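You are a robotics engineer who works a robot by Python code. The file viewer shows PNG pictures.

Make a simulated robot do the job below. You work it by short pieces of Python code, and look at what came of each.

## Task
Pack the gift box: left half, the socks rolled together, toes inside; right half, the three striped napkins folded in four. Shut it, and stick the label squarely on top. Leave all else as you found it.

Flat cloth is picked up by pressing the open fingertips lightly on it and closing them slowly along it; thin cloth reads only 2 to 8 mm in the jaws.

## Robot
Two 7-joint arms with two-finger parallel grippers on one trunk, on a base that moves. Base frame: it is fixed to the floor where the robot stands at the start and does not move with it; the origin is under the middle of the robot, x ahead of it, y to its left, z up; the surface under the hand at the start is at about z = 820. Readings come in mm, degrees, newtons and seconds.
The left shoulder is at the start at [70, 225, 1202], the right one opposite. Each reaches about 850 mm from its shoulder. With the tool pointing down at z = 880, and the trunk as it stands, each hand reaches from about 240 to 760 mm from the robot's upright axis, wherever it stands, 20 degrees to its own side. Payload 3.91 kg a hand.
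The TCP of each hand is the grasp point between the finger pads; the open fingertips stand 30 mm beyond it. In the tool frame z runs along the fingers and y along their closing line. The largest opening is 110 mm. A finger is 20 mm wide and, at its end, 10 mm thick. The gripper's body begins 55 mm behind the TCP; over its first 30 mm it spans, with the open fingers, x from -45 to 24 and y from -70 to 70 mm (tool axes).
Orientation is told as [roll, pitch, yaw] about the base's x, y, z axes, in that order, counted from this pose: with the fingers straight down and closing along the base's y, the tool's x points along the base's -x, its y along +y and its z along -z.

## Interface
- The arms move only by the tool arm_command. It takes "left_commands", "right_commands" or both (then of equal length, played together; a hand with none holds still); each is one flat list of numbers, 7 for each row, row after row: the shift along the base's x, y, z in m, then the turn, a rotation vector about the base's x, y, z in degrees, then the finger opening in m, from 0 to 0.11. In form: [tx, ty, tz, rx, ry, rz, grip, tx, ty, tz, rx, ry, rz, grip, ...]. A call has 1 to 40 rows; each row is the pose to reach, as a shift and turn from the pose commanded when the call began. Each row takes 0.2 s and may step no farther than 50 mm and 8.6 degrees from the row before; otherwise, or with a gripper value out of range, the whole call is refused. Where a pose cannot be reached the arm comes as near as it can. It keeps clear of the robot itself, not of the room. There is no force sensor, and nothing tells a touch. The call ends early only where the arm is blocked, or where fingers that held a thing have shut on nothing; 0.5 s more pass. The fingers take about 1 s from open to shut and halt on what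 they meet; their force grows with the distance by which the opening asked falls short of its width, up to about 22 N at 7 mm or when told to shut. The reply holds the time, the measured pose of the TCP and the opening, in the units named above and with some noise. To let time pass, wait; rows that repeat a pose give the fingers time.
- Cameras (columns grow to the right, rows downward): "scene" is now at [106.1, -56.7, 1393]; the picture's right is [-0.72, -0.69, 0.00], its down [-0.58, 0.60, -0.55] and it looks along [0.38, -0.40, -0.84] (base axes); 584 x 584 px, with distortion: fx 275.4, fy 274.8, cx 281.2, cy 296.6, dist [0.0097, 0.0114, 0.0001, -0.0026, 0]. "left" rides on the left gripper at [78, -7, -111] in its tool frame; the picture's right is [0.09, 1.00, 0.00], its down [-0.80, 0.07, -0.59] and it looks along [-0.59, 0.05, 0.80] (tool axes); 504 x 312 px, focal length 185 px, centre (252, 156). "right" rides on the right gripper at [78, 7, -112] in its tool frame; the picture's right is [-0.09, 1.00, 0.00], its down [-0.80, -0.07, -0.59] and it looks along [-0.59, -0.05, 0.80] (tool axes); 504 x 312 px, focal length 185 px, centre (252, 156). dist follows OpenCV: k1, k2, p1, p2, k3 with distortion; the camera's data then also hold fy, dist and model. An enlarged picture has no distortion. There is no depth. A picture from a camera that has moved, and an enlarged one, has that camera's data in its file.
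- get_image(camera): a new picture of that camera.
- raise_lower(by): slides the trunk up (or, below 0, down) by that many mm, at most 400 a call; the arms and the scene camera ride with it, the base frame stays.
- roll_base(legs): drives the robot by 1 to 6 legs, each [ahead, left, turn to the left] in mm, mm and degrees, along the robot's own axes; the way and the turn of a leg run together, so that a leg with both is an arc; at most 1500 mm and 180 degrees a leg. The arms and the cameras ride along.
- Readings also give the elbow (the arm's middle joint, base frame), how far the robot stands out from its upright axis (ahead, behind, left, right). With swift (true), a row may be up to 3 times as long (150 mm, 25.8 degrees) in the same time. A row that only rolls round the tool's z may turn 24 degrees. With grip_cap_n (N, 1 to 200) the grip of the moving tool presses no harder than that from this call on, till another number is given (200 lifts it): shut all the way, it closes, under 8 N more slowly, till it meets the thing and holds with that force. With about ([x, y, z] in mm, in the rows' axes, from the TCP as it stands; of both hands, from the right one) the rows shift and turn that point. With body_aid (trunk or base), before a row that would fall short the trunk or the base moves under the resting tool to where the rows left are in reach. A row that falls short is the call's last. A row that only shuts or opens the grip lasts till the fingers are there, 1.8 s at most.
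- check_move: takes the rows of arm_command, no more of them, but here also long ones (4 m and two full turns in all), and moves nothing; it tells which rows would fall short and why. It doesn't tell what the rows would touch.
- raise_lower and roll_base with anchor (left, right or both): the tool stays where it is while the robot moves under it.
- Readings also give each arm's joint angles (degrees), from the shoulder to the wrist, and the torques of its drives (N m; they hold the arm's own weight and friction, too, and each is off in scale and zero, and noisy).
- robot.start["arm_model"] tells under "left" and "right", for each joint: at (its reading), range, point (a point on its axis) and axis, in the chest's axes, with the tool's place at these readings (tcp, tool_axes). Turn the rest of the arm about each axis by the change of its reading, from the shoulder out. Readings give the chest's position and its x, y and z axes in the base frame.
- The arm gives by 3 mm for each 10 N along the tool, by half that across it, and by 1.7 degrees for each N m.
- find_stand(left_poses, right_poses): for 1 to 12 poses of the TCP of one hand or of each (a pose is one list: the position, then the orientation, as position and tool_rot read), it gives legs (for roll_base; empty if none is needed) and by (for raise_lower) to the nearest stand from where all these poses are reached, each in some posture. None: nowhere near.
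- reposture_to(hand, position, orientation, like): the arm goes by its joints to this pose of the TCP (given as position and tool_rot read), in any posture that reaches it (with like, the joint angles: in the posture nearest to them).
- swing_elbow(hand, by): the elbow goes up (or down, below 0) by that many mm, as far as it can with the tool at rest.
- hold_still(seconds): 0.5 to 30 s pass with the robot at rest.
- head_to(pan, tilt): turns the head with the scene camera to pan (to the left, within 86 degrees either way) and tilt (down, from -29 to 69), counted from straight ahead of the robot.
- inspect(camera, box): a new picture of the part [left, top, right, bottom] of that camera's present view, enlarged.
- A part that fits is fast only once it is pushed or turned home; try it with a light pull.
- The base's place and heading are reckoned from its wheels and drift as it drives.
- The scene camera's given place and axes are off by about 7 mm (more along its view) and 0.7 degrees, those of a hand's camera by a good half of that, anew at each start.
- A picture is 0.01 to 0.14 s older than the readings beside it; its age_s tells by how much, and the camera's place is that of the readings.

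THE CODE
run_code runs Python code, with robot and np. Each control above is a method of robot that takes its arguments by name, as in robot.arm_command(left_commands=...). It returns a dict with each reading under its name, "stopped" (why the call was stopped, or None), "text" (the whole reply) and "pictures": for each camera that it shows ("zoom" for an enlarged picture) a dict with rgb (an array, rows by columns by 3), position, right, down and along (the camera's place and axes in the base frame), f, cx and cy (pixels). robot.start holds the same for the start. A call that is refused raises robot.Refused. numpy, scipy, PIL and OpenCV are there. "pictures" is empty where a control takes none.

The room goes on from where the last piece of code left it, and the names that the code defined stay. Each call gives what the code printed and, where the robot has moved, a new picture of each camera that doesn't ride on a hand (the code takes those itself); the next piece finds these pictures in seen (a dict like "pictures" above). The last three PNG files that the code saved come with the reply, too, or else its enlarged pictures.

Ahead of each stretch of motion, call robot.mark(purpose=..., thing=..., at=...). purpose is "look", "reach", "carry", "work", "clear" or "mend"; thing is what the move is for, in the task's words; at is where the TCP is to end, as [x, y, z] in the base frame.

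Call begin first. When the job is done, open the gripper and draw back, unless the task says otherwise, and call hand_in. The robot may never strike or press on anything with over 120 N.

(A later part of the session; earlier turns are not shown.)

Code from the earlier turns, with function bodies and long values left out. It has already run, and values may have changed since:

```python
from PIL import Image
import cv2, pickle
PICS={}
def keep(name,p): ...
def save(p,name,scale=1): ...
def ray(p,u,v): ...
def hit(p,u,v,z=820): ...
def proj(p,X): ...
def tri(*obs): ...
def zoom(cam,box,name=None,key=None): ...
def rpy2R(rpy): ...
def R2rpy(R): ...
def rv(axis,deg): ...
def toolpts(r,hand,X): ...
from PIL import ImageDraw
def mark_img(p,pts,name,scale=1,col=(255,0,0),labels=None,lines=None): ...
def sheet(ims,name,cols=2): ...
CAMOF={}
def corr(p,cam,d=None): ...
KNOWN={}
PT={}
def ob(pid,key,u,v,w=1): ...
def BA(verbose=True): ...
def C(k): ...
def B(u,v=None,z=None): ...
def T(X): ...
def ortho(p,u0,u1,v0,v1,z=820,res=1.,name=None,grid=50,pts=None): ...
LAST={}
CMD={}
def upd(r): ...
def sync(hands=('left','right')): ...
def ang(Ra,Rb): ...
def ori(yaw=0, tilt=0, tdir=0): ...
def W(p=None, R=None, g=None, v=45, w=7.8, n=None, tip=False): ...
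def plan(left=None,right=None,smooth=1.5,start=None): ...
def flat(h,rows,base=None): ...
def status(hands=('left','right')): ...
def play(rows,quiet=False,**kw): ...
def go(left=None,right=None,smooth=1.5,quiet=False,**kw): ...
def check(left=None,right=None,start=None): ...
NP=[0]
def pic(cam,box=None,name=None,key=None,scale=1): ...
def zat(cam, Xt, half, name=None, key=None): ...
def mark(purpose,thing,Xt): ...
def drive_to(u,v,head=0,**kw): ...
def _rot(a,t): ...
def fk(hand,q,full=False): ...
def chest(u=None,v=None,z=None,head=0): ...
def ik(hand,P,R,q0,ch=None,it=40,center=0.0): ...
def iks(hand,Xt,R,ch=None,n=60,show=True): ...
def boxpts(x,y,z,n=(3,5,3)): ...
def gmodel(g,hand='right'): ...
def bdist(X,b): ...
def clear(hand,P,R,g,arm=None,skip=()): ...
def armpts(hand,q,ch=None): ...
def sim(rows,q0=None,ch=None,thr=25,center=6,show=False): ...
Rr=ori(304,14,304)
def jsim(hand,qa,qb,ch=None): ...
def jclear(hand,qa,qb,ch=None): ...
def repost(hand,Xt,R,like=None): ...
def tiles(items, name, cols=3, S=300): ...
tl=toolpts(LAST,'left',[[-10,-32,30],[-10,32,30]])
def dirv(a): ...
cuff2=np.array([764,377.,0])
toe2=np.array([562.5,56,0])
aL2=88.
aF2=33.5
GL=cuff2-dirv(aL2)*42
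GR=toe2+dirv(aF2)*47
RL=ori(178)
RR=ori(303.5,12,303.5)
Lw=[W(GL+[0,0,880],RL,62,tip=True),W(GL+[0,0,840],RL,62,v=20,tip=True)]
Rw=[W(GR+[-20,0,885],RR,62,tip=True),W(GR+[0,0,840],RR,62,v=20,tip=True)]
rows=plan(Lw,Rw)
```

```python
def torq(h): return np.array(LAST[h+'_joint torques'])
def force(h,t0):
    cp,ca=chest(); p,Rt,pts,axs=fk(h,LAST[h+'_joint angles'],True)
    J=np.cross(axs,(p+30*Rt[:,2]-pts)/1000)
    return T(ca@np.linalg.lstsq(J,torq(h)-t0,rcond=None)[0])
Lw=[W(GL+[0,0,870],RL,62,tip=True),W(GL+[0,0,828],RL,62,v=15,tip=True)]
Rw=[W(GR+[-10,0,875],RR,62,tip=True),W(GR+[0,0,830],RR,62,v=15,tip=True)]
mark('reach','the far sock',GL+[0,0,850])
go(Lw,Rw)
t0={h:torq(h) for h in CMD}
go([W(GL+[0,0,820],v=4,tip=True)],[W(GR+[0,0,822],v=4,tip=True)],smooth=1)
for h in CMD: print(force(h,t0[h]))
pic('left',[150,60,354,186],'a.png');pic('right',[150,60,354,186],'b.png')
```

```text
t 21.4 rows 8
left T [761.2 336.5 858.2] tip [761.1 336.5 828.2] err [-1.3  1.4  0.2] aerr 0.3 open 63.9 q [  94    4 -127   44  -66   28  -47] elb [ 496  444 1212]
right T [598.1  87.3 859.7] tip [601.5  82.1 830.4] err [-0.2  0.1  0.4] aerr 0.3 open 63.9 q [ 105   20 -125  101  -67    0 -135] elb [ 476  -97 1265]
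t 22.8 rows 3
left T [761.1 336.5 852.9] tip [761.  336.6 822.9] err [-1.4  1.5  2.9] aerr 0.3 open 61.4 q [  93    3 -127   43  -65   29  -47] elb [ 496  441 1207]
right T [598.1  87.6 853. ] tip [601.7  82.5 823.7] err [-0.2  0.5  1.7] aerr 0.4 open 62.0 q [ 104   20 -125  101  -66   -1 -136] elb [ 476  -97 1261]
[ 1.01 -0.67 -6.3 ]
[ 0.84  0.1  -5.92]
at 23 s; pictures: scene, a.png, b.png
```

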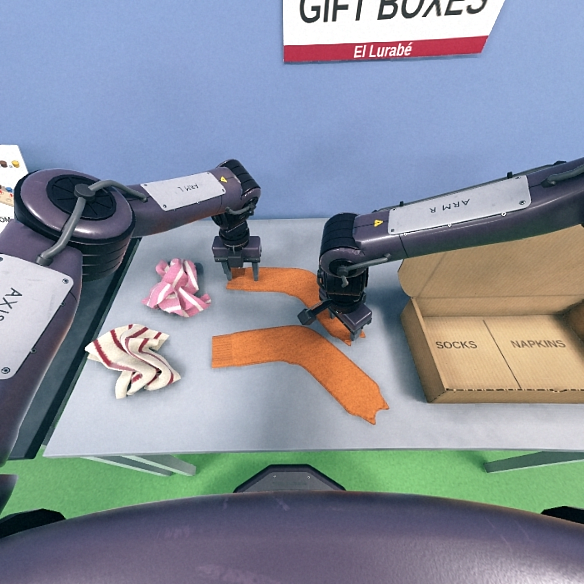

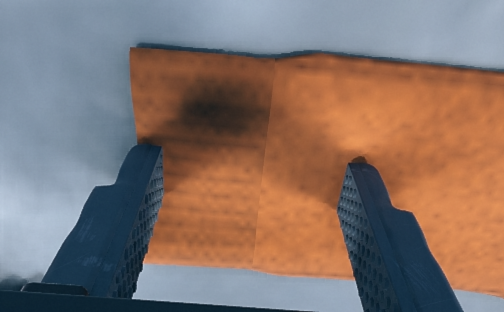

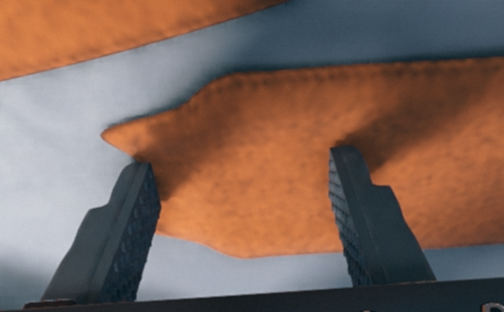

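```python
P,R,g=CMD['left']; CMD['left']=(P+B(-1.3,1.4,0.1),R,g)
def gclean(rows,h):
    # no grip steps under 3.5 mm
    last=CMD[h][2]; out=[]; gs=[r[2] for r in rows]
    for i,(P,R,g) in enumerate(rows):
        j=i
        while j+1<len(gs) and abs(gs[j+1]-gs[j])>1e-6 and (gs[j+1]-gs[j])*(g-last)>0: j+=1
        if abs(gs[j]-g)<3.5: g=gs[j]
        if abs(g-last)>=3.5 or (abs(g-gs[j])<1e-6 and abs(g-last)>=3): last=g
        out.append((P,R,last))
    return out
_plan=plan
def plan(left=None,right=None,smooth=1.5,start=None):
    o=_plan(left,right,smooth,start)
    return o if start else {h:gclean(r,h) for h,r in o.items()}
def pinch(shifts,n=10,g1=0,hold=2,dz=0):
    rows={}
    for h,s in shifts.items():
        P,R,g=CMD[h]; rr=[]
        for i in range(1,n+hold+1):
            f=min(1,i/n); f2=np.clip((i-1)/n,0,1)
            rr.append((P+B(np.array(s,float))*f2+np.array([0,0,dz])*f2,R,g+(g1-g)*f))
        rows[h]=rr
    return rows
mark('work','the far sock',GL-dirv(aL2)*26+[0,0,850])
play(pinch({'left':-dirv(aL2)*26,'right':dirv(aF2)*26},dz=0.5))
pic('left',[150,60,354,186],'a.png');pic('right',[150,60,354,186],'b.png')
```

```text
t 25.8 rows 12
left T [760.6 310.5 853.1] tip [760.7 310.6 823.1] err [0.3 0.  2.5] aerr 0.3 open 6.5 q [  93   -1 -127   40  -66   29  -45] elb [ 495  422 1203]
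right T [619.2 101.8 853.2] tip [622.7  96.7 823.9] err [-0.7  0.3  1.4] aerr 0.3 open 5.9 q [ 103   17 -124   95  -67    1 -138] elb [ 483  -79 1257]
at 26 s; pictures: scene, a.png, b.png
```

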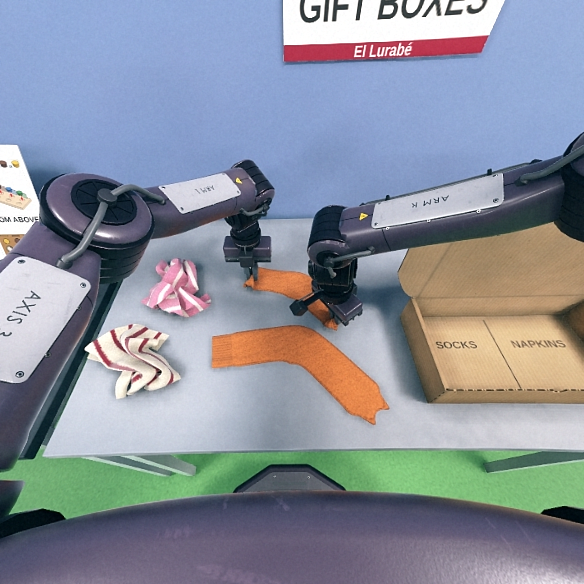

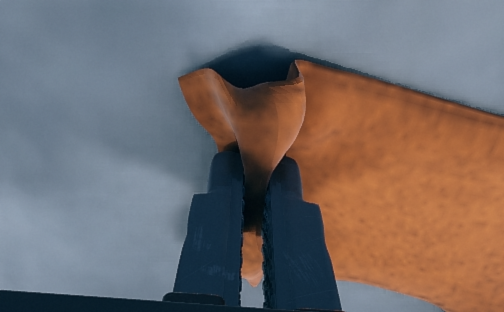

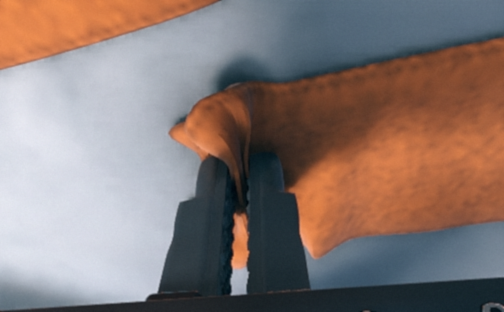

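```python
def rigid2(A,Bb):
    A=np.array(A,float);Bb=np.array(Bb,float);a=A-A.mean(0);b=Bb-Bb.mean(0)
    th=np.arctan2((a[:,0]*b[:,1]-a[:,1]*b[:,0]).sum(),(a*b).sum()); Rm=rv([0,0,1],np.degrees(th))
    return np.degrees(th),(lambda X:Rm@(np.array([X[0],X[1],0])-np.append(A.mean(0),0))+np.append(Bb.mean(0),0))
th,tf=rigid2([(803,376),(724,379),(551,75),(574,37)],[(581,394),(502,384),(385,56),(413,22)])
def tipT(h): P,R,g=CMD[h]; return T(P+30*R[:,2])
a={h:tipT(h)*[1,1,0] for h in CMD}; b={h:tf(a[h]) for h in CMD}; print(th,a,b)
Rn={'left':ori(178+th),'right':ori(303.5+th,12,303.5+th)}
ch=(b['left']-b['right']); ch/=np.linalg.norm(ch); nrm=np.array([ch[1],-ch[0],0])
ws={h:[W(a[h]+[-10,0,870],v=22,tip=True),W(a[h]*.6+b[h]*.4+[0,0,900],v=30,tip=True),W(b[h]+nrm*20+[0,0,895],Rn[h],v=30,tip=True)] for h in CMD}
rows=plan(ws['left'],ws['right'],2); sim(rows,thr=40)
mark('carry','the far sock',b['left']+[0,0,925])
play(rows)
pic('left',name='a.png',scale=1.5);pic('right',name='b.png',scale=1.5)
ps=pic('scene',[190,240,410,460],'c.png')
```

```text
9.839554957929483 {'left': array([760.33, 310.44,   0.  ]), 'right': array([623.37,  96.29,   0.  ])} {'left': array([550.13, 322.95,   0.  ]), 'right': array([451.79,  88.54,   0.  ])}
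left rows 11 ikerr 0.0 qmin [  92   -1 -126   38  -73   12  -48] qmax [ 110   27 -115  107  -68   29   -4] 
   near {('finger', 'table'): (8, 0)}
right rows 11 ikerr 0.0 qmin [ 103   17 -124   94  -71    0 -138] qmax [ 119   26 -122  134  -67    6 -121] 
   near {('finger', 'table'): (8, 0)}
t 29.2 rows 11
left T [569.  314.9 925.1] tip [568.9 315.  895.1] err [ 0.5 -0.3  0.1] aerr 0.4 open 6.5 q [ 109   28 -114  107  -70   11   -4] elb [ 458  565 1281]
right T [465.7  84.7 923.9] tip [470.   80.1 894.6] err [-0.3 -0.7 -0.4] aerr 0.2 open 5.9 q [ 117   26 -120  134  -72    0 -121] elb [ 446 -126 1319]
at 29 s; pictures: scene, a.png, b.png, c.png
```

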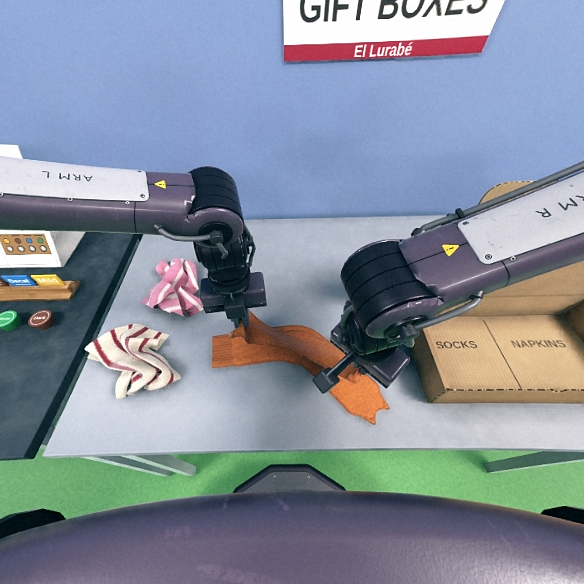

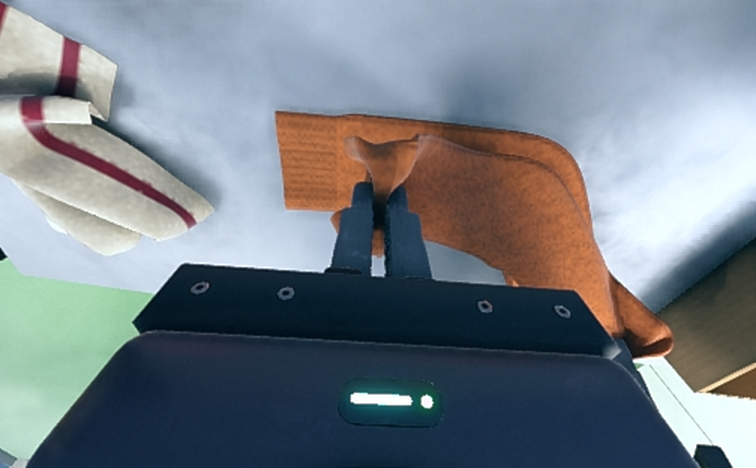

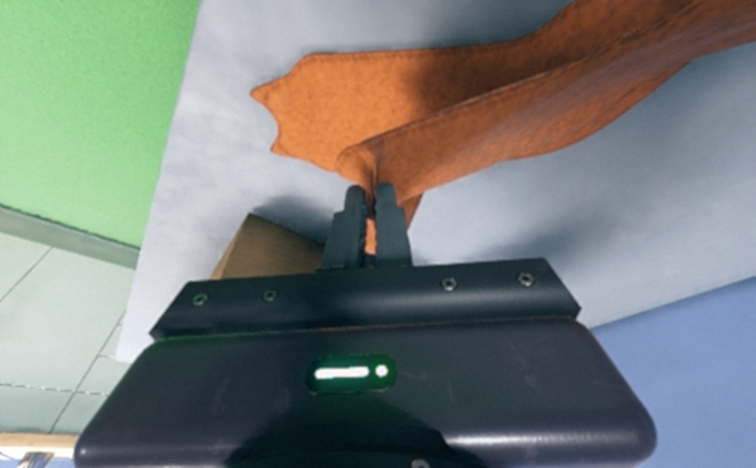

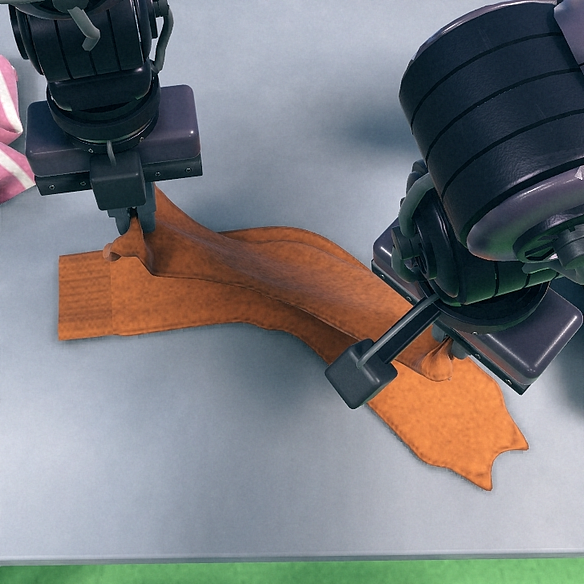

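```python
ws={h:[W(b[h]+nrm*17+[0,0,850],v=15,tip=True),W(b[h]+[0,0,831+(h=='right')*2],v=10,tip=True)] for h in CMD}
mark('carry','the far sock',b['left']+[0,0,860])
go(ws['left'],ws['right'],2)
pic('left',name='a.png',scale=1.5);pic('right',name='b.png',scale=1.5)
ps=pic('scene',[190,260,410,480],'c.png')
```

```text
t 31.4 rows 8
left T [550.2 322.8 861.5] tip [550.2 322.9 831.5] err [ 0.  -0.1  0.5] aerr 0.1 open 6.5 q [ 101   29 -118  109  -65    2   -4] elb [ 464  569 1246]
right T [446.8  92.6 862.4] tip [451.1  88.  833.1] err [-0.7 -0.5  0.1] aerr 0.2 open 5.9 q [ 108   20 -125  131  -68  -11 -117] elb [ 472  -97 1277]
at 31 s; pictures: scene, a.png, b.png, c.png
```

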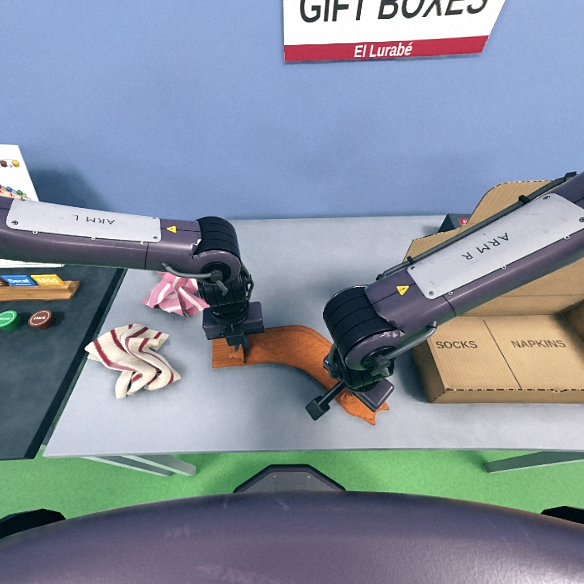

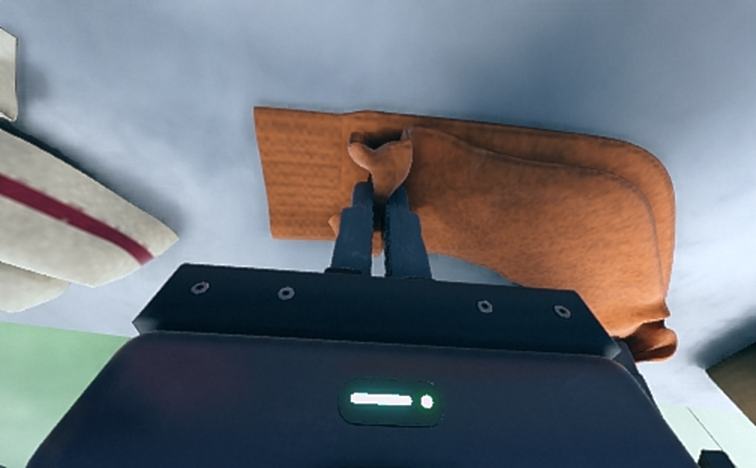

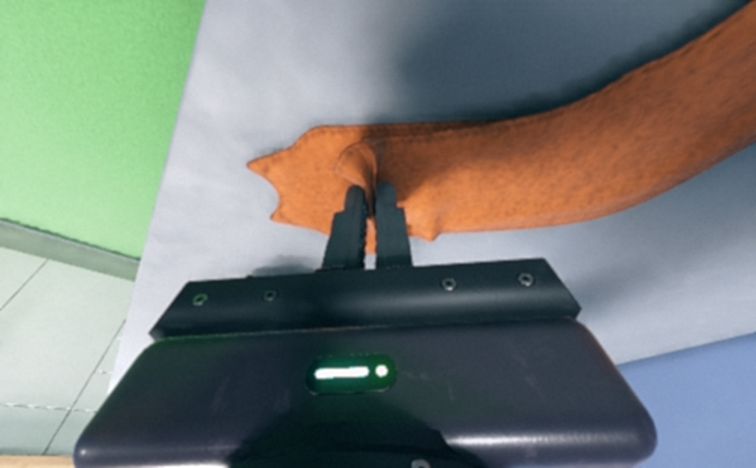

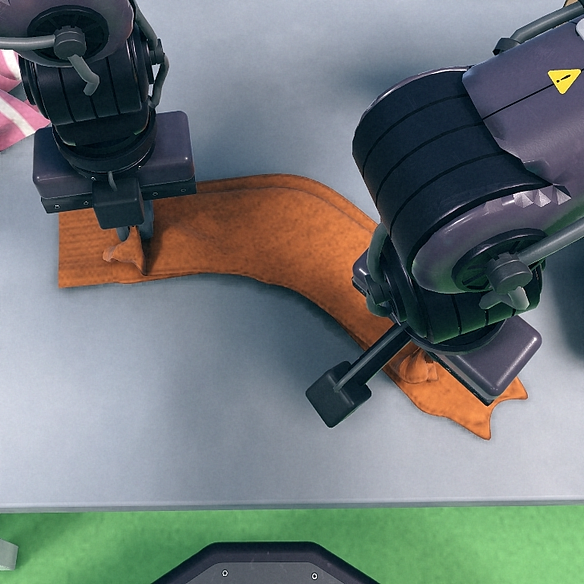

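```python
aL1=aL2+th;aF1=aF2+th
mark('clear','the far sock',b['left']+[0,26,930])
rows=pinch({'left':dirv(aL1)*26,'right':-dirv(aF1)*26},n=7,g1=62,hold=1,dz=-2)
st_={h:rows[h][-1] for h in rows}
r2=plan([W(b['left']+dirv(aL1)*26+[0,0,880],v=25,tip=True),W([540,400,940],tip=True)],[W(b['right']-dirv(aF1)*26+[0,0,880],v=25,tip=True),W([400,30,900],tip=True)],start=st_)
rows={h:rows[h]+r2[h] for h in rows}
sim(rows)
play(rows)
pic('left',name='a.png',scale=1.5);pic('right',name='b.png',scale=1.5)
ps=pic('scene',[190,260,410,480],'c.png')
```

```text
left rows 14 ikerr 0.0 qmin [  99   28 -119  107  -74    0  -10] qmax [ 120   44 -115  119  -66   15   -5] 
   near {('finger', 'table'): (11, 6)}
right rows 14 ikerr 29.4 qmin [ 106   21 -126  131  -82  -15 -121] qmax [ 114   37 -113  142  -68   -1 -116] 
   near {('finger', 'table'): (11, 7)}
t 34.7 rows 14
left T [541.4 391.7 960.5] tip [541.3 391.7 930.5] err [ 1.4 -8.3 -9.5] aerr 0.2 open 61.7 q [ 118   44 -118  119  -73   14  -10] elb [ 403  635 1301]
right T [414.6  56.8 917.8] tip [418.8  52.3 888.4] err [ 18.9  22.3 -11.5] aerr 0.4 open 62.0 q [ 106   36 -111  145  -84   -7 -116] elb [ 443 -167 1262]
at 35 s; pictures: scene, a.png, b.png, c.png
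```

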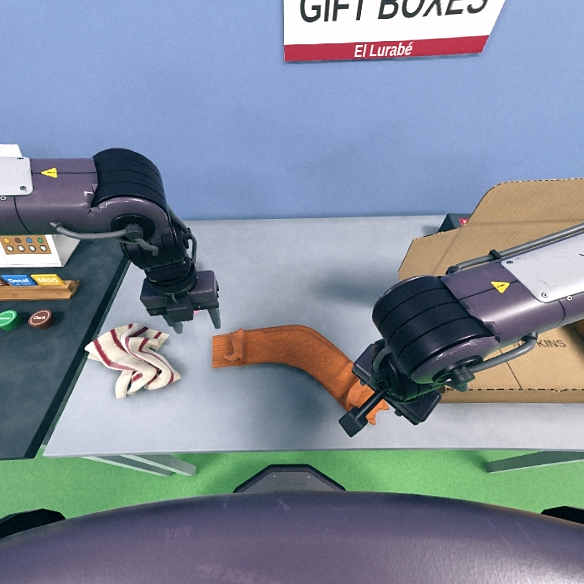

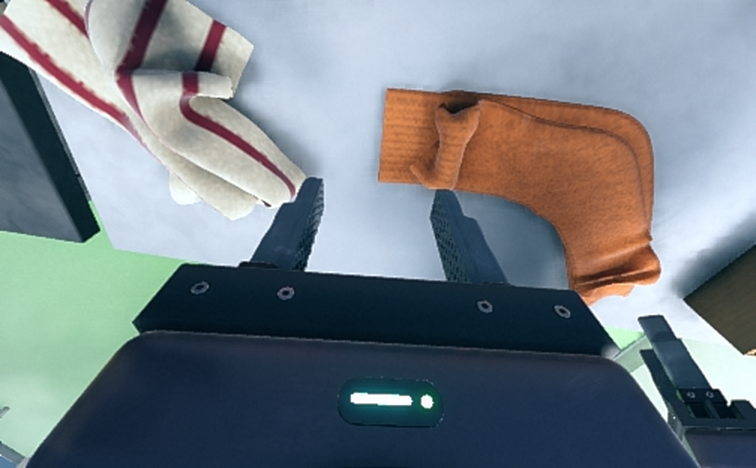

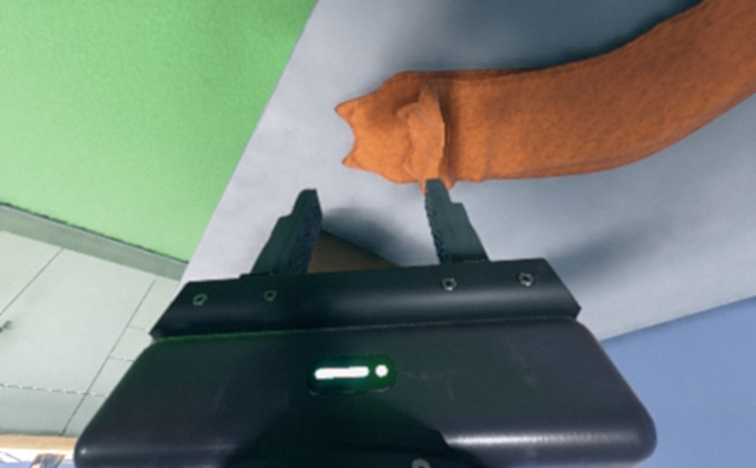

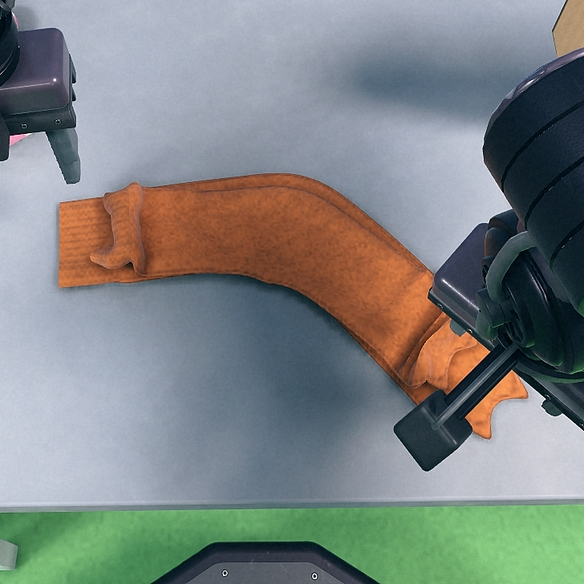

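```python
print([k for k in LAST]); sync()
ims=[]
for cam,X in(('scene',[545,340,830]),('left',[545,340,830]),('scene',[445,80,830]),('right',[445,80,830])):
    q=zat(cam,X,70); ims.append(Image.fromarray(q['rgb']).resize((int(q['rgb'].shape[1]*500/q['rgb'].shape[0]),500),Image.LANCZOS)); print(q['key'])
sheet(ims,'a.png')
sheet([ortho(pic('scene',[190,260,410,480]),350,650,0,420,z=826,res=0.5),ortho(pic('left'),350,650,0,420,z=826,res=0.5)],'b.png',1)
```

```text
['stopped', 'time_s', 'left_position', 'left_tool_rot', 'left_opening', 'left_joint angles', 'left_joint torques', 'left_elbow', 'right_position', 'right_tool_rot', 'right_opening', 'right_joint angles', 'right_joint torques', 'right_elbow', 'trunk travel left (down, up)', 'robot x, y, heading', 'stands out', 'chest position', 'chest axes', 'head pan, tilt', 'arm_model', "left joints allow a turn about the tool's z of", "right joints allow a turn about the tool's z of", 'right hand out of reach, approached as far as the arm can']
p58
p60
p62
p64
at 35 s; pictures: a.png, b.png
```

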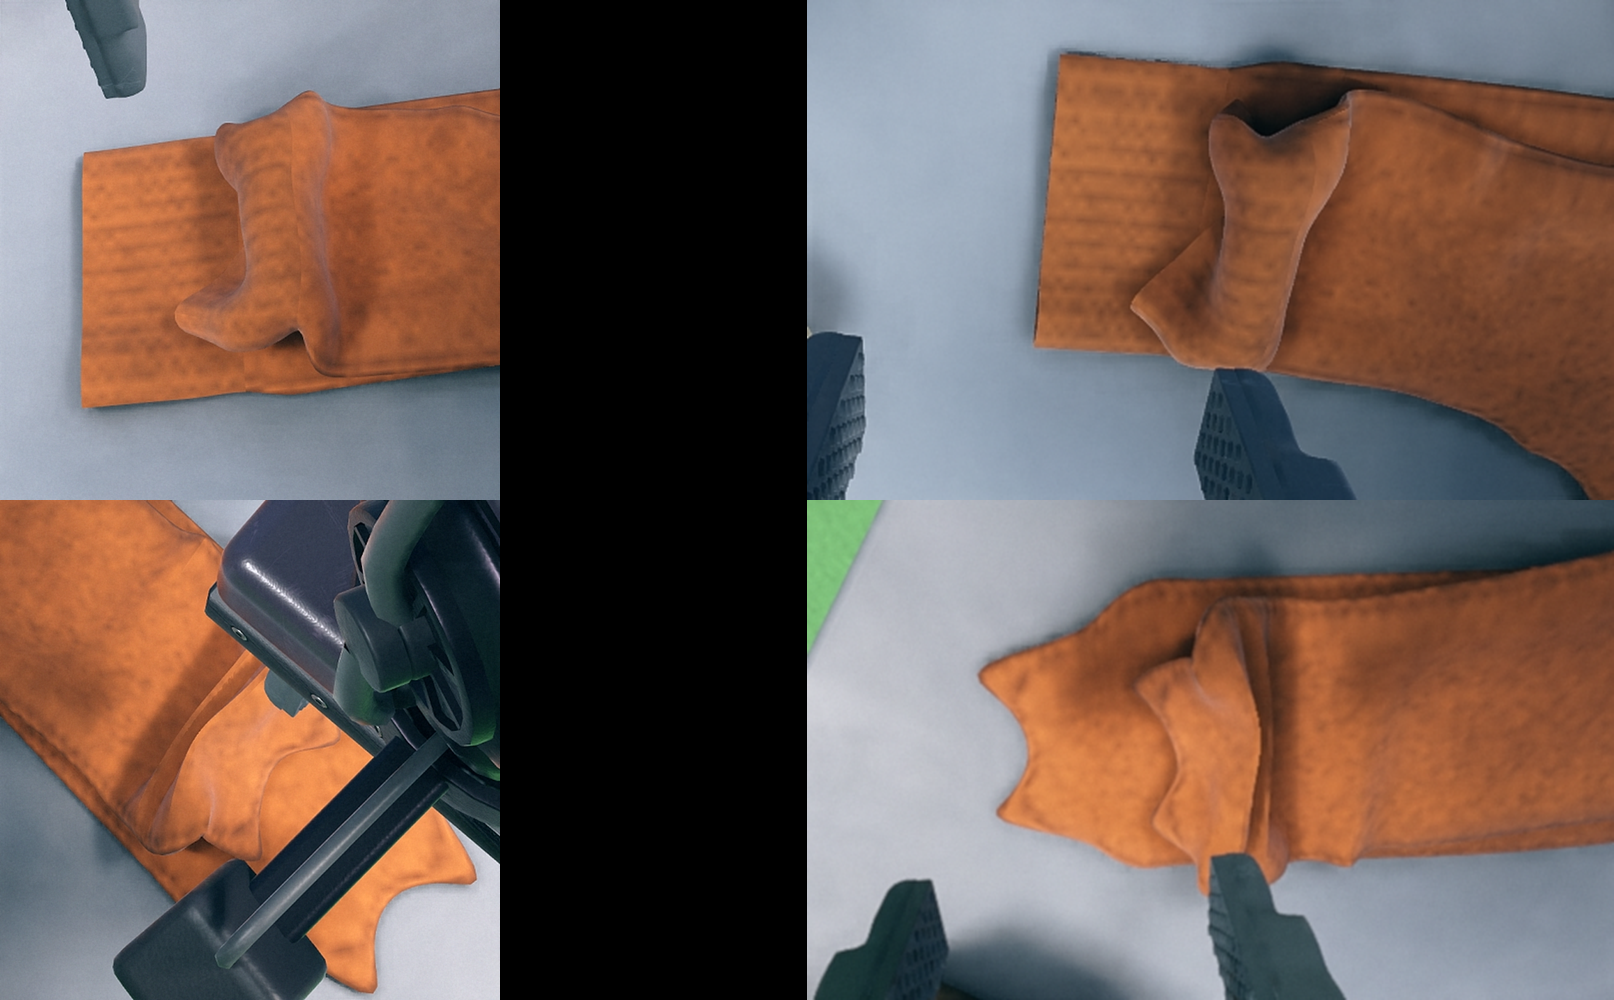

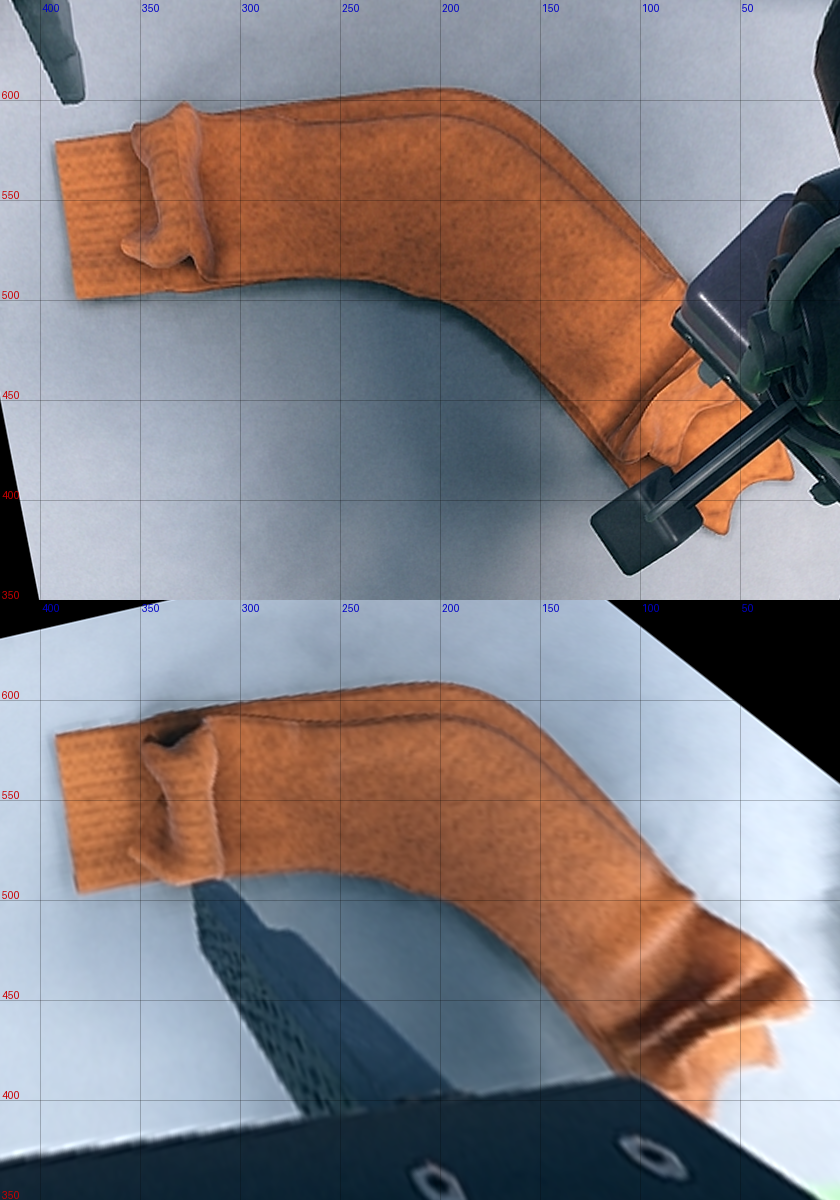

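```python
def play(rows,quiet=False,**kw):
    N=max(len(r) for r in rows.values())
    for i in range(0,N,40):
        args={h+'_commands':flat(h,r[i:i+40]) for h,r in rows.items()}
        r=upd(robot.arm_command(**args,**kw))
        for h,rr in rows.items(): CMD[h]=rr[i:i+40][-1]
        extra={k:v for k,v in r.items() if k not in robot.start and 'joints allow' not in k}
        if extra: print('EXTRA',extra)
        if r['stopped'] or any('out of reach' in k for k in extra):
            print('STOPPED',r['stopped']); status(rows.keys()); sync(rows.keys()); raise RuntimeError('stopped')
    if not quiet: print('t',r['time_s'],'rows',N); status(rows.keys())
    return r
def rollR(a,t,flip=False):
    # closing along direction a; t<0: body behind the roll (fingers point forward), t>0: body ahead
    return ori(a+(270 if flip else 90),-t,a)
def tiltrange(h,X,a,flip,ch):
    out=[]
    seed=[110,25,-130,110,-55,5,0]
    R=rollR(a,0,flip); best=None
    for j7 in(-120,0,120):
        seed[6]=j7; s=ik(h,B(X)-R[:,2]*20,R,seed,ch,center=6)
        if s[1]<1: best=s[0];break
    if best is None: return (0,0)
    for sg in(-1,1):
        q=best; m=0
        for t in range(10,71,5):
            R=rollR(a,sg*t,flip); q,e,_,_=ik(h,B(X)-R[:,2]*20,R,q,ch,center=6,it=25)
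            if e>1: break
            m=t
        out.append(sg*m)
    return tuple(out)
ST=[((430,68,835),43),((500,135,840),43),((550,210,845),75),((550,340,850),96)]
for bu,bv in((123,214),(60,214),(60,100),(60,350)):
  for dz in(0,120,220):
    ch=chest(bu,bv,1201+dz)
    for h in('right','left'):
        print(bu,bv,dz,h,[[tiltrange(h,X,a,f,ch) for X,a in ST] for f in(False,True)])
```

```text
123 214 0 right [[(-70, 50), (-70, 40), (-70, 25), (-70, 0)], [(-20, 50), (-35, 40), (-30, 25), (-35, 0)]]
123 214 0 left [[(0, 70), (-20, 70), (-25, 70), (-40, 70)], [(0, 70), (-20, 70), (-25, 70), (0, 70)]]
123 214 120 right [[(-70, 45), (-70, 35), (-70, 25), (-70, 0)], [(-15, 45), (-30, 35), (-15, 20), (-70, 0)]]
123 214 120 left [[(0, 70), (-20, 70), (-25, 70), (-40, 70)], [(0, 70), (-20, 70), (-25, 70), (-20, 70)]]
123 214 220 right [[(-70, 40), (-70, 30), (-70, 35), (-70, 0)], [(-15, 40), (-25, 30), (0, 0), (-70, 0)]]
123 214 220 left [[(-30, 60), (-50, 55), (-45, 70), (-35, 70)], [(-30, 60), (-50, 55), (-45, 70), (-35, 70)]]
60 214 0 right [[(-70, 45), (-70, 35), (-70, 20), (-70, 0)], [(-25, 45), (-40, 35), (-25, 15), (-70, 0)]]
60 214 0 left [[(0, 70), (-20, 70), (-25, 70), (-35, 70)], [(0, 70), (-20, 70), (-25, 70), (-35, 70)]]
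60 214 120 right [[(-70, 40), (-70, 30), (-70, 15), (-70, 0)], [(-20, 40), (-35, 30), (-15, 0), (-70, 0)]]
60 214 120 left [[(-40, 70), (-25, 60), (-20, 70), (-35, 70)], [(-40, 70), (-25, 60), (-20, 70), (-35, 70)]]
60 214 220 right [[(-70, 35), (-70, 20), (-70, 10), (0, 0)], [(-15, 35), (-30, 20), (-70, 10), (0, 0)]]
60 214 220 left [[(-25, 40), (-40, 30), (-30, 55), (-45, 70)], [(-25, 40), (-40, 30), (-30, 55), (-45, 70)]]
60 100 0 right [[(-70, 35), (-70, 20), (-70, 0), (0, 0)], [(-40, 35), (-55, 20), (-50, 0), (0, 0)]]
60 100 0 left [[(-25, 70), (-40, 70), (-40, 70), (-40, 70)], [(-25, 70), (-40, 70), (-40, 70), (-40, 70)]]
60 100 120 right [[(-70, 30), (-70, 15), (-70, 0), (0, 0)], [(-35, 30), (-45, 15), (-70, 0), (0, 0)]]
60 100 120 left [[(-25, 70), (-40, 70), (-40, 70), (-40, 70)], [(-25, 70), (-40, 70), (-40, 70), (-40, 70)]]
60 100 220 right [[(-70, 25), (-70, 20), (-70, 0), (0, 0)], [(-30, 25), (-45, 10), (0, 0), (0, 0)]]
60 100 220 left [[(-60, 60), (-70, 45), (-55, 55), (-60, 65)], [(-60, 60), (-70, 45), (-55, 55), (-60, 65)]]
60 350 0 right [[(-70, 40), (-70, 35), (-70, 35), (-70, 25)], [(0, 40), (-20, 35), (-70, 15), (-70, 25)]]
60 350 0 left [[(0, 0), (0, 0), (0, 70), (-20, 70)], [(0, 0), (0, 0), (0, 70), (-10, 20)]]
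60 350 120 right [[(-70, 45), (-70, 35), (-70, 35), (-70, 20)], [(-70, 0), (-15, 30), (-70, 35), (-70, 20)]]
60 350 120 left [[(0, 0), (0, 0), (0, 0), (-15, 70)], [(0, 0), (0, 0), (0, 0), (-15, 70)]]
60 350 220 right [[(-70, 40), (-70, 30), (-70, 25), (-65, 30)], [(-70, 20), (-10, 25), (-70, 40), (-65, 30)]]
60 350 220 left [[(0, 0), (0, 0), (0, 0), (-20, 70)], [(0, 0), (0, 0), (0, 0), (-20, 70)]]
at 35 s; pictures: none, as the robot has not moved
```

```python
def simok(rows,**kw):
    out=sim(rows,**kw)
    for h,rr in rows.items():
        q=np.array(LAST[h+'_joint angles'])
        for P,R,g in rr:
            q,e,_,_=ik(h,P,R,q,center=6)
            if e>3: raise RuntimeError('ik')
    return out
def cat(*parts):
    out={}
    for p in parts:
        n=max(len(r) for r in p.values()); m=max([len(r) for r in out.values()] or [0])
        for h in p:
            if h not in out: out[h]=[CMD[h]]*m
        for h in out: out[h]=out[h]+(p[h] if h in p else [])
        for h in out: out[h]=out[h]+[out[h][-1]]*(m+n-len(out[h]))
    return out
def ends(rows): return {**CMD,**{h:r[-1] for h,r in rows.items()}}
A=np.array([550,297,0.]); Ri=ori(187,2.5,97)
rows=plan([W(A+[0,0,875],Ri,8,tip=True),W(A+[0,0,835],v=20,tip=True),W(A+[0,0,824.5],v=5,tip=True)],
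          [W([425,-20,975],ori(285),tip=True),W([410,-150,985],ori(262),tip=True),W([400,-230,985],ori(245),tip=True)])
simok(rows,thr=40)
mark('work','the upper sock\'s cuff',A+[0,45,855])
play(rows)
print(Ri[:,1]@B(dirv(97)),Ri[2,1])
pic('left',[150,60,354,186],'a.png')
```

```text
left rows 11 ikerr 0.0 qmin [ 100   20 -119  104  -72    4   -8] qmax [ 118   41 -118  118  -66   14    1] 
   near {('finger', 'table'): (6, 10)}
right rows 11 ikerr 141.2 qmin [ 108   38 -145  116  -82   -4 -125] qmax [ 157   83 -112  142  -82   21 -110] 
   near {}
Traceback (most recent call last):
  File "code30", line 22, in <module>
    simok(rows,thr=40)
    ~~~~~^^^^^^^^^^^^^
  File "code30", line 7, in simok
    if e>3: raise RuntimeError('ik')
            ^^^^^^^^^^^^^^^^^^^^^^^^
RuntimeError: ik
at 35 s; pictures: none, as the robot has not moved
```

```python
ST=[((430,68,835),43),((500,135,840),43),((550,210,845),75),((550,290,850),96),((545,370,850),96)]
for bu,bv in((90,60),(123,60),(90,110),(123,110),(123,160),(150,110)):
  for dz in(170,230):
    ch=chest(bu,bv,1201+dz)
    print(bu,bv,dz,[tiltrange('left',X,a,False,ch) for X,a in ST])
```

```text
90 60 170 [(-30, 70), (-45, 65), (-45, 70), (-45, 70), (-50, 70)]
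90 60 230 [(-70, 65), (-70, 50), (-65, 60), (-60, 70), (-70, 60)]
123 60 170 [(-30, 70), (-40, 70), (-45, 70), (-45, 70), (-50, 70)]
123 60 230 [(-35, 70), (-70, 60), (-70, 65), (-45, 70), (-50, 65)]
90 110 170 [(-25, 70), (-40, 65), (-40, 70), (-40, 70), (-45, 70)]
90 110 230 [(-60, 60), (-70, 50), (-55, 60), (-55, 70), (-65, 65)]
123 110 170 [(-25, 70), (-35, 70), (-40, 70), (-40, 70), (-45, 70)]
123 110 230 [(-60, 70), (-70, 60), (-60, 70), (-40, 70), (-50, 70)]
123 160 170 [(-20, 70), (-30, 70), (-30, 70), (-40, 70), (-45, 70)]
123 160 230 [(-45, 65), (-60, 55), (-55, 70), (-35, 70), (-45, 70)]
150 110 170 [(-20, 70), (-35, 70), (-40, 70), (-40, 70), (-45, 70)]
150 110 230 [(-60, 70), (-70, 65), (-40, 70), (-40, 70), (-50, 70)]
at 35 s; pictures: none, as the robot has not moved
```

```python
mark('reach','the socks',A+[0,0,900])
upd(robot.raise_lower(by=230)); r=drive_to(95,100)
upd(robot.head_to(pan=12,tilt=60)); sync(); status(); print(LAST['chest position'],LAST['trunk travel left (down, up)'])
ps=zat('scene',[500,200,825],260)
ortho(ps,350,650,0,420,z=826,res=0.5,name='b.png')
```

```text
base [96.4 99.4  0. ] 0.2 None [520.0, 260.0, 490.0, 460.0]
left T [ 512.2  279.7 1190.6] tip [ 512.1  279.7 1160.6] err [0. 0. 0.] aerr 0.0 open 61.7 q [ 118   43 -118  119  -73   14   -9] elb [ 373  523 1532]
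right T [ 386.8  -54.9 1147.5] tip [ 391.   -59.5 1118.1] err [0. 0. 0.] aerr 0.0 open 62.0 q [ 106   35 -111  144  -84   -7 -116] elb [ 416 -278 1492]
[127.2, 71.0, 1430.4] [-926.0, 14.0]
at 41 s; pictures: scene, b.png
```

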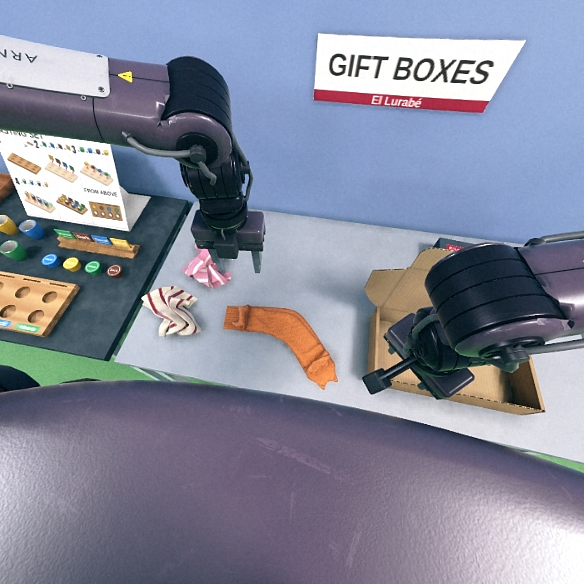

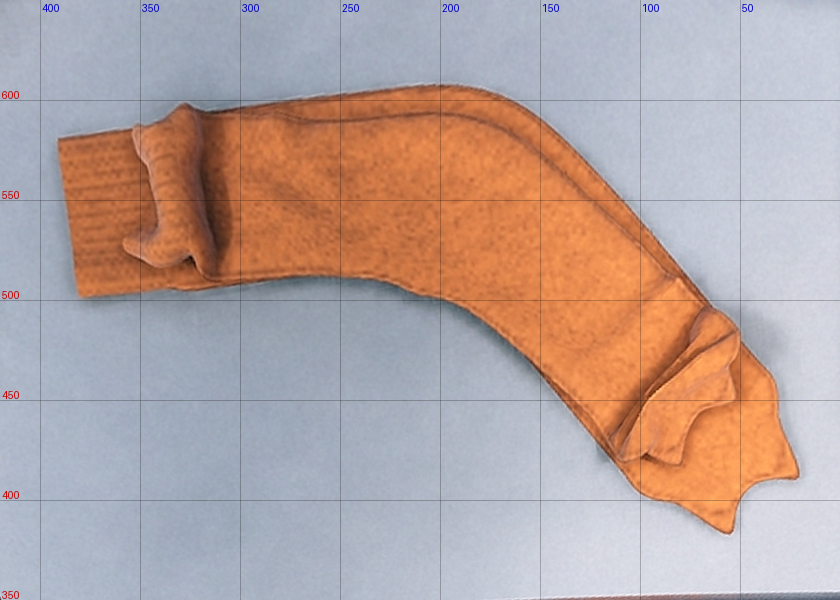

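```python
A=np.array([550,296,0.]); Ri=ori(187,2.5,97)
rows=plan([W(A+[0,0,875],Ri,8,tip=True),W(A+[0,0,835],v=20,tip=True),W(A+[0,0,824.5],v=5,tip=True)],
          [W([410,-290,1090],ori(240),tip=True)])
rr=plan([W(A+dirv(97)*44+[0,0,824.5+1.9],g=96,n=10,tip=True)],start=ends(rows),smooth=0)
print(T(Ri[:,1]))
simok(cat(rows,rr),thr=40)
mark('work','the upper sock\'s cuff',A+[0,45,855])
play(rows)
pic('left',[150,60,354,186],'a.png')
```

```text
[ 0.12 -0.99 -0.04]
left rows 26 ikerr 0.0 qmin [  55   29 -121   68  -72  -20  -52] qmax [117  42 -96 118 -54  13 -10] 
   near {('finger', 'table'): (6, 25)}
right rows 26 ikerr 9.1 qmin [  52   37 -145  125  -82  -10 -122] qmax [ 134   96  -64  142  -77   -4 -118] 
   near {}
Traceback (most recent call last):
  File "code33", line 6, in <module>
    simok(cat(rows,rr),thr=40)
    ~~~~~^^^^^^^^^^^^^^^^^^^^^
  File "code30", line 7, in simok
    if e>3: raise RuntimeError('ik')
            ^^^^^^^^^^^^^^^^^^^^^^^^
RuntimeError: ik
at 41 s; pictures: none, as the robot has not moved
```

```python
rows=plan([W(A+[0,0,990],ori(187),35,tip=True),W(A+[0,0,875],Ri,8,tip=True),W(A+[0,0,835],v=20,tip=True),W(A+[0,0,824.5],v=5,tip=True)],
          [W([440,-130,1040],ori(280),tip=True),W([450,-260,1000],ori(260),tip=True)])
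rr=plan([W(A+dirv(97)*44+[0,0,824.5+1.9],g=96,n=10,tip=True)],start=ends(rows),smooth=0)
simok(cat(rows,rr),thr=40)
mark('work','the upper sock\'s cuff',A+[0,45,855])
play(rows)
pic('left',[150,60,354,186],'a.png')
```

```text
left rows 24 ikerr 0.0 qmin [  55   29 -121   69  -71  -19  -52] qmax [117  42 -96 118 -54  12 -10] 
   near {('finger', 'table'): (6, 23)}
right rows 24 ikerr 3.8 qmin [  72   37 -123  113  -82  -13 -140] qmax [ 108   80  -99  142  -65   -8 -118] 
   near {}
Traceback (most recent call last):
  File "code34", line 4, in <module>
    simok(cat(rows,rr),thr=40)
    ~~~~~^^^^^^^^^^^^^^^^^^^^^
  File "code30", line 7, in simok
    if e>3: raise RuntimeError('ik')
            ^^^^^^^^^^^^^^^^^^^^^^^^
RuntimeError: ik
at 41 s; pictures: none, as the robot has not moved
```

```python
def chk(rows):
    N=max(len(r) for r in rows.values())
    idx=sorted(set(np.linspace(0,N-1,min(N,40)).round().astype(int)))
    t=robot.check_move(**{h+'_commands':flat(h,[rr[i] for i in idx]) for h,rr in rows.items()})['text']
    if 'every row is in reach' not in t: print(N,t); return False
    return True
def simok(rows,**kw):
    out=sim(rows,**kw)
    if not chk(rows): raise RuntimeError('reach')
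    return out
simok(cat(rows,rr),thr=40)
mark('work','the upper sock\'s cuff',A+[0,45,855])
play(rows)
pic('left',[150,60,354,186],'a.png')
```

```text
left rows 24 ikerr 0.0 qmin [  55   29 -121   69  -71  -19  -52] qmax [117  42 -96 118 -54  12 -10] 
   near {('finger', 'table'): (6, 23)}
right rows 24 ikerr 3.8 qmin [  72   37 -123  113  -82  -13 -140] qmax [ 108   80  -99  142  -65   -8 -118] 
   near {}
t 44.0 rows 14
left T [549.8 293.2 855.5] tip [549.6 294.4 825.5] err [-0.4 -1.5  1. ] aerr 0.2 open 7.1 q [  70   25 -123   72  -47   -7  -33] elb [ 424  443 1324]
right T [ 449.7 -261.4 1029.5] tip [ 449.8 -261.3  999.5] err [-0.3 -1.4 -0.5] aerr 0.3 open 62.0 q [  95   79 -124  115  -62  -11 -138] elb [ 240 -413 1426]
at 44 s; pictures: scene, a.png
```

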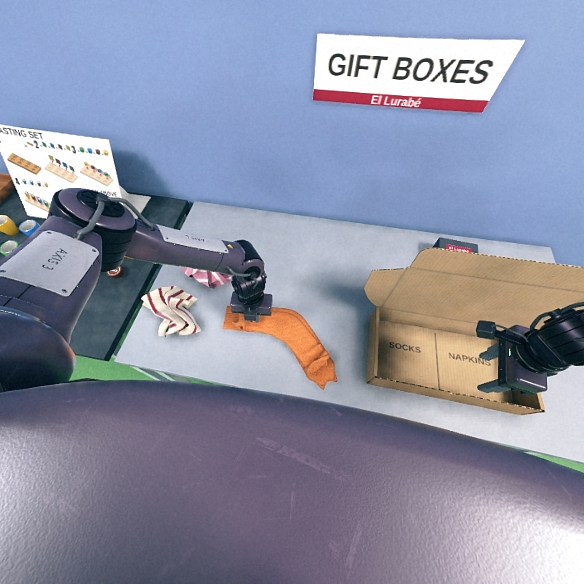

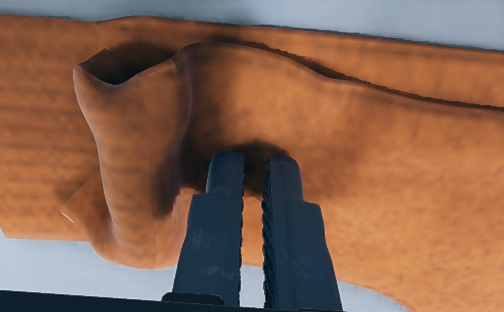

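```python
def shiftcmd(h,d):
    P,R,g=CMD[h]; CMD[h]=(P+B(np.array(d,float)),R,g)
for h in CMD: shiftcmd(h,(-0.3,-1.4,-0.4))
rows=pinch({'left':dirv(97)*44},n=10,g1=96,hold=1,dz=1.6)
play(rows)
pic('left',[120,40,384,204],'a.png')
```

```text
t 46.9 rows 11
left T [544.1 336.7 857. ] tip [544.  337.9 827. ] err [-0.4 -0.3  1.3] aerr 0.2 open 96.4 q [  71   32 -124   75  -45   -7  -37] elb [ 412  472 1332]
at 47 s; pictures: scene, a.png
```

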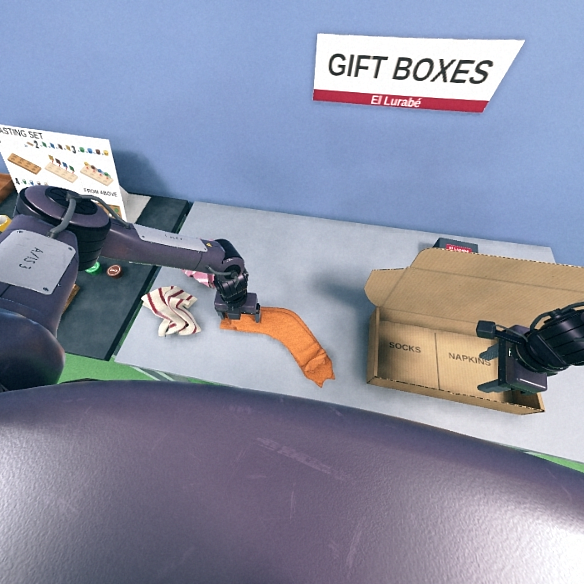

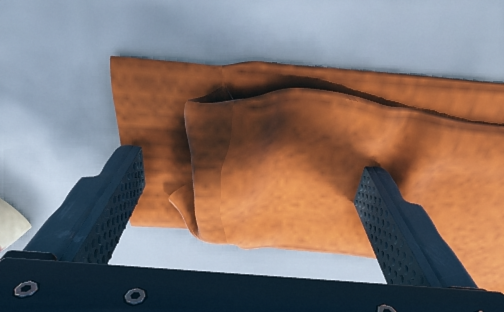

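```python
def tool_at(X,R,d): return np.array(X,float)-T(R[:,2])*d
Rg=rollR(43,-25)
rows=plan([W(tipT('left')+[0,0,45],v=25,tip=True),W([500,200,900],rollR(70,-10),85,tip=True),W([425,68,880],Rg,85,tip=True)])
simok(rows,thr=40)
mark('reach','the socks\' toes',[425,68,880])
play(rows)
pl=pic('left',name='a.png',scale=2)
ps=zat('scene',[500,200,825],260)
sheet([ortho(ps,350,650,0,420,z=824,res=0.5),ortho(pl,350,650,0,420,z=824,res=0.5)],'b.png',1)
```

```text
left rows 11 ikerr 0.0 qmin [  61  -17 -121   71  -82  -36  -40] qmax [  70   36 -111   87  -48   -9  -34] 
   near {('finger', 'table'): (14, 0)}
t 50.0 rows 11
left T [415.5  59.3 907.9] tip [424.9  68.  880.8] err [-0.3 -0.   0.7] aerr 0.3 open 85.2 q [  64  -18 -125   73  -80  -33  -34] elb [ 412  219 1296]
at 50 s; pictures: scene, a.png, b.png
```

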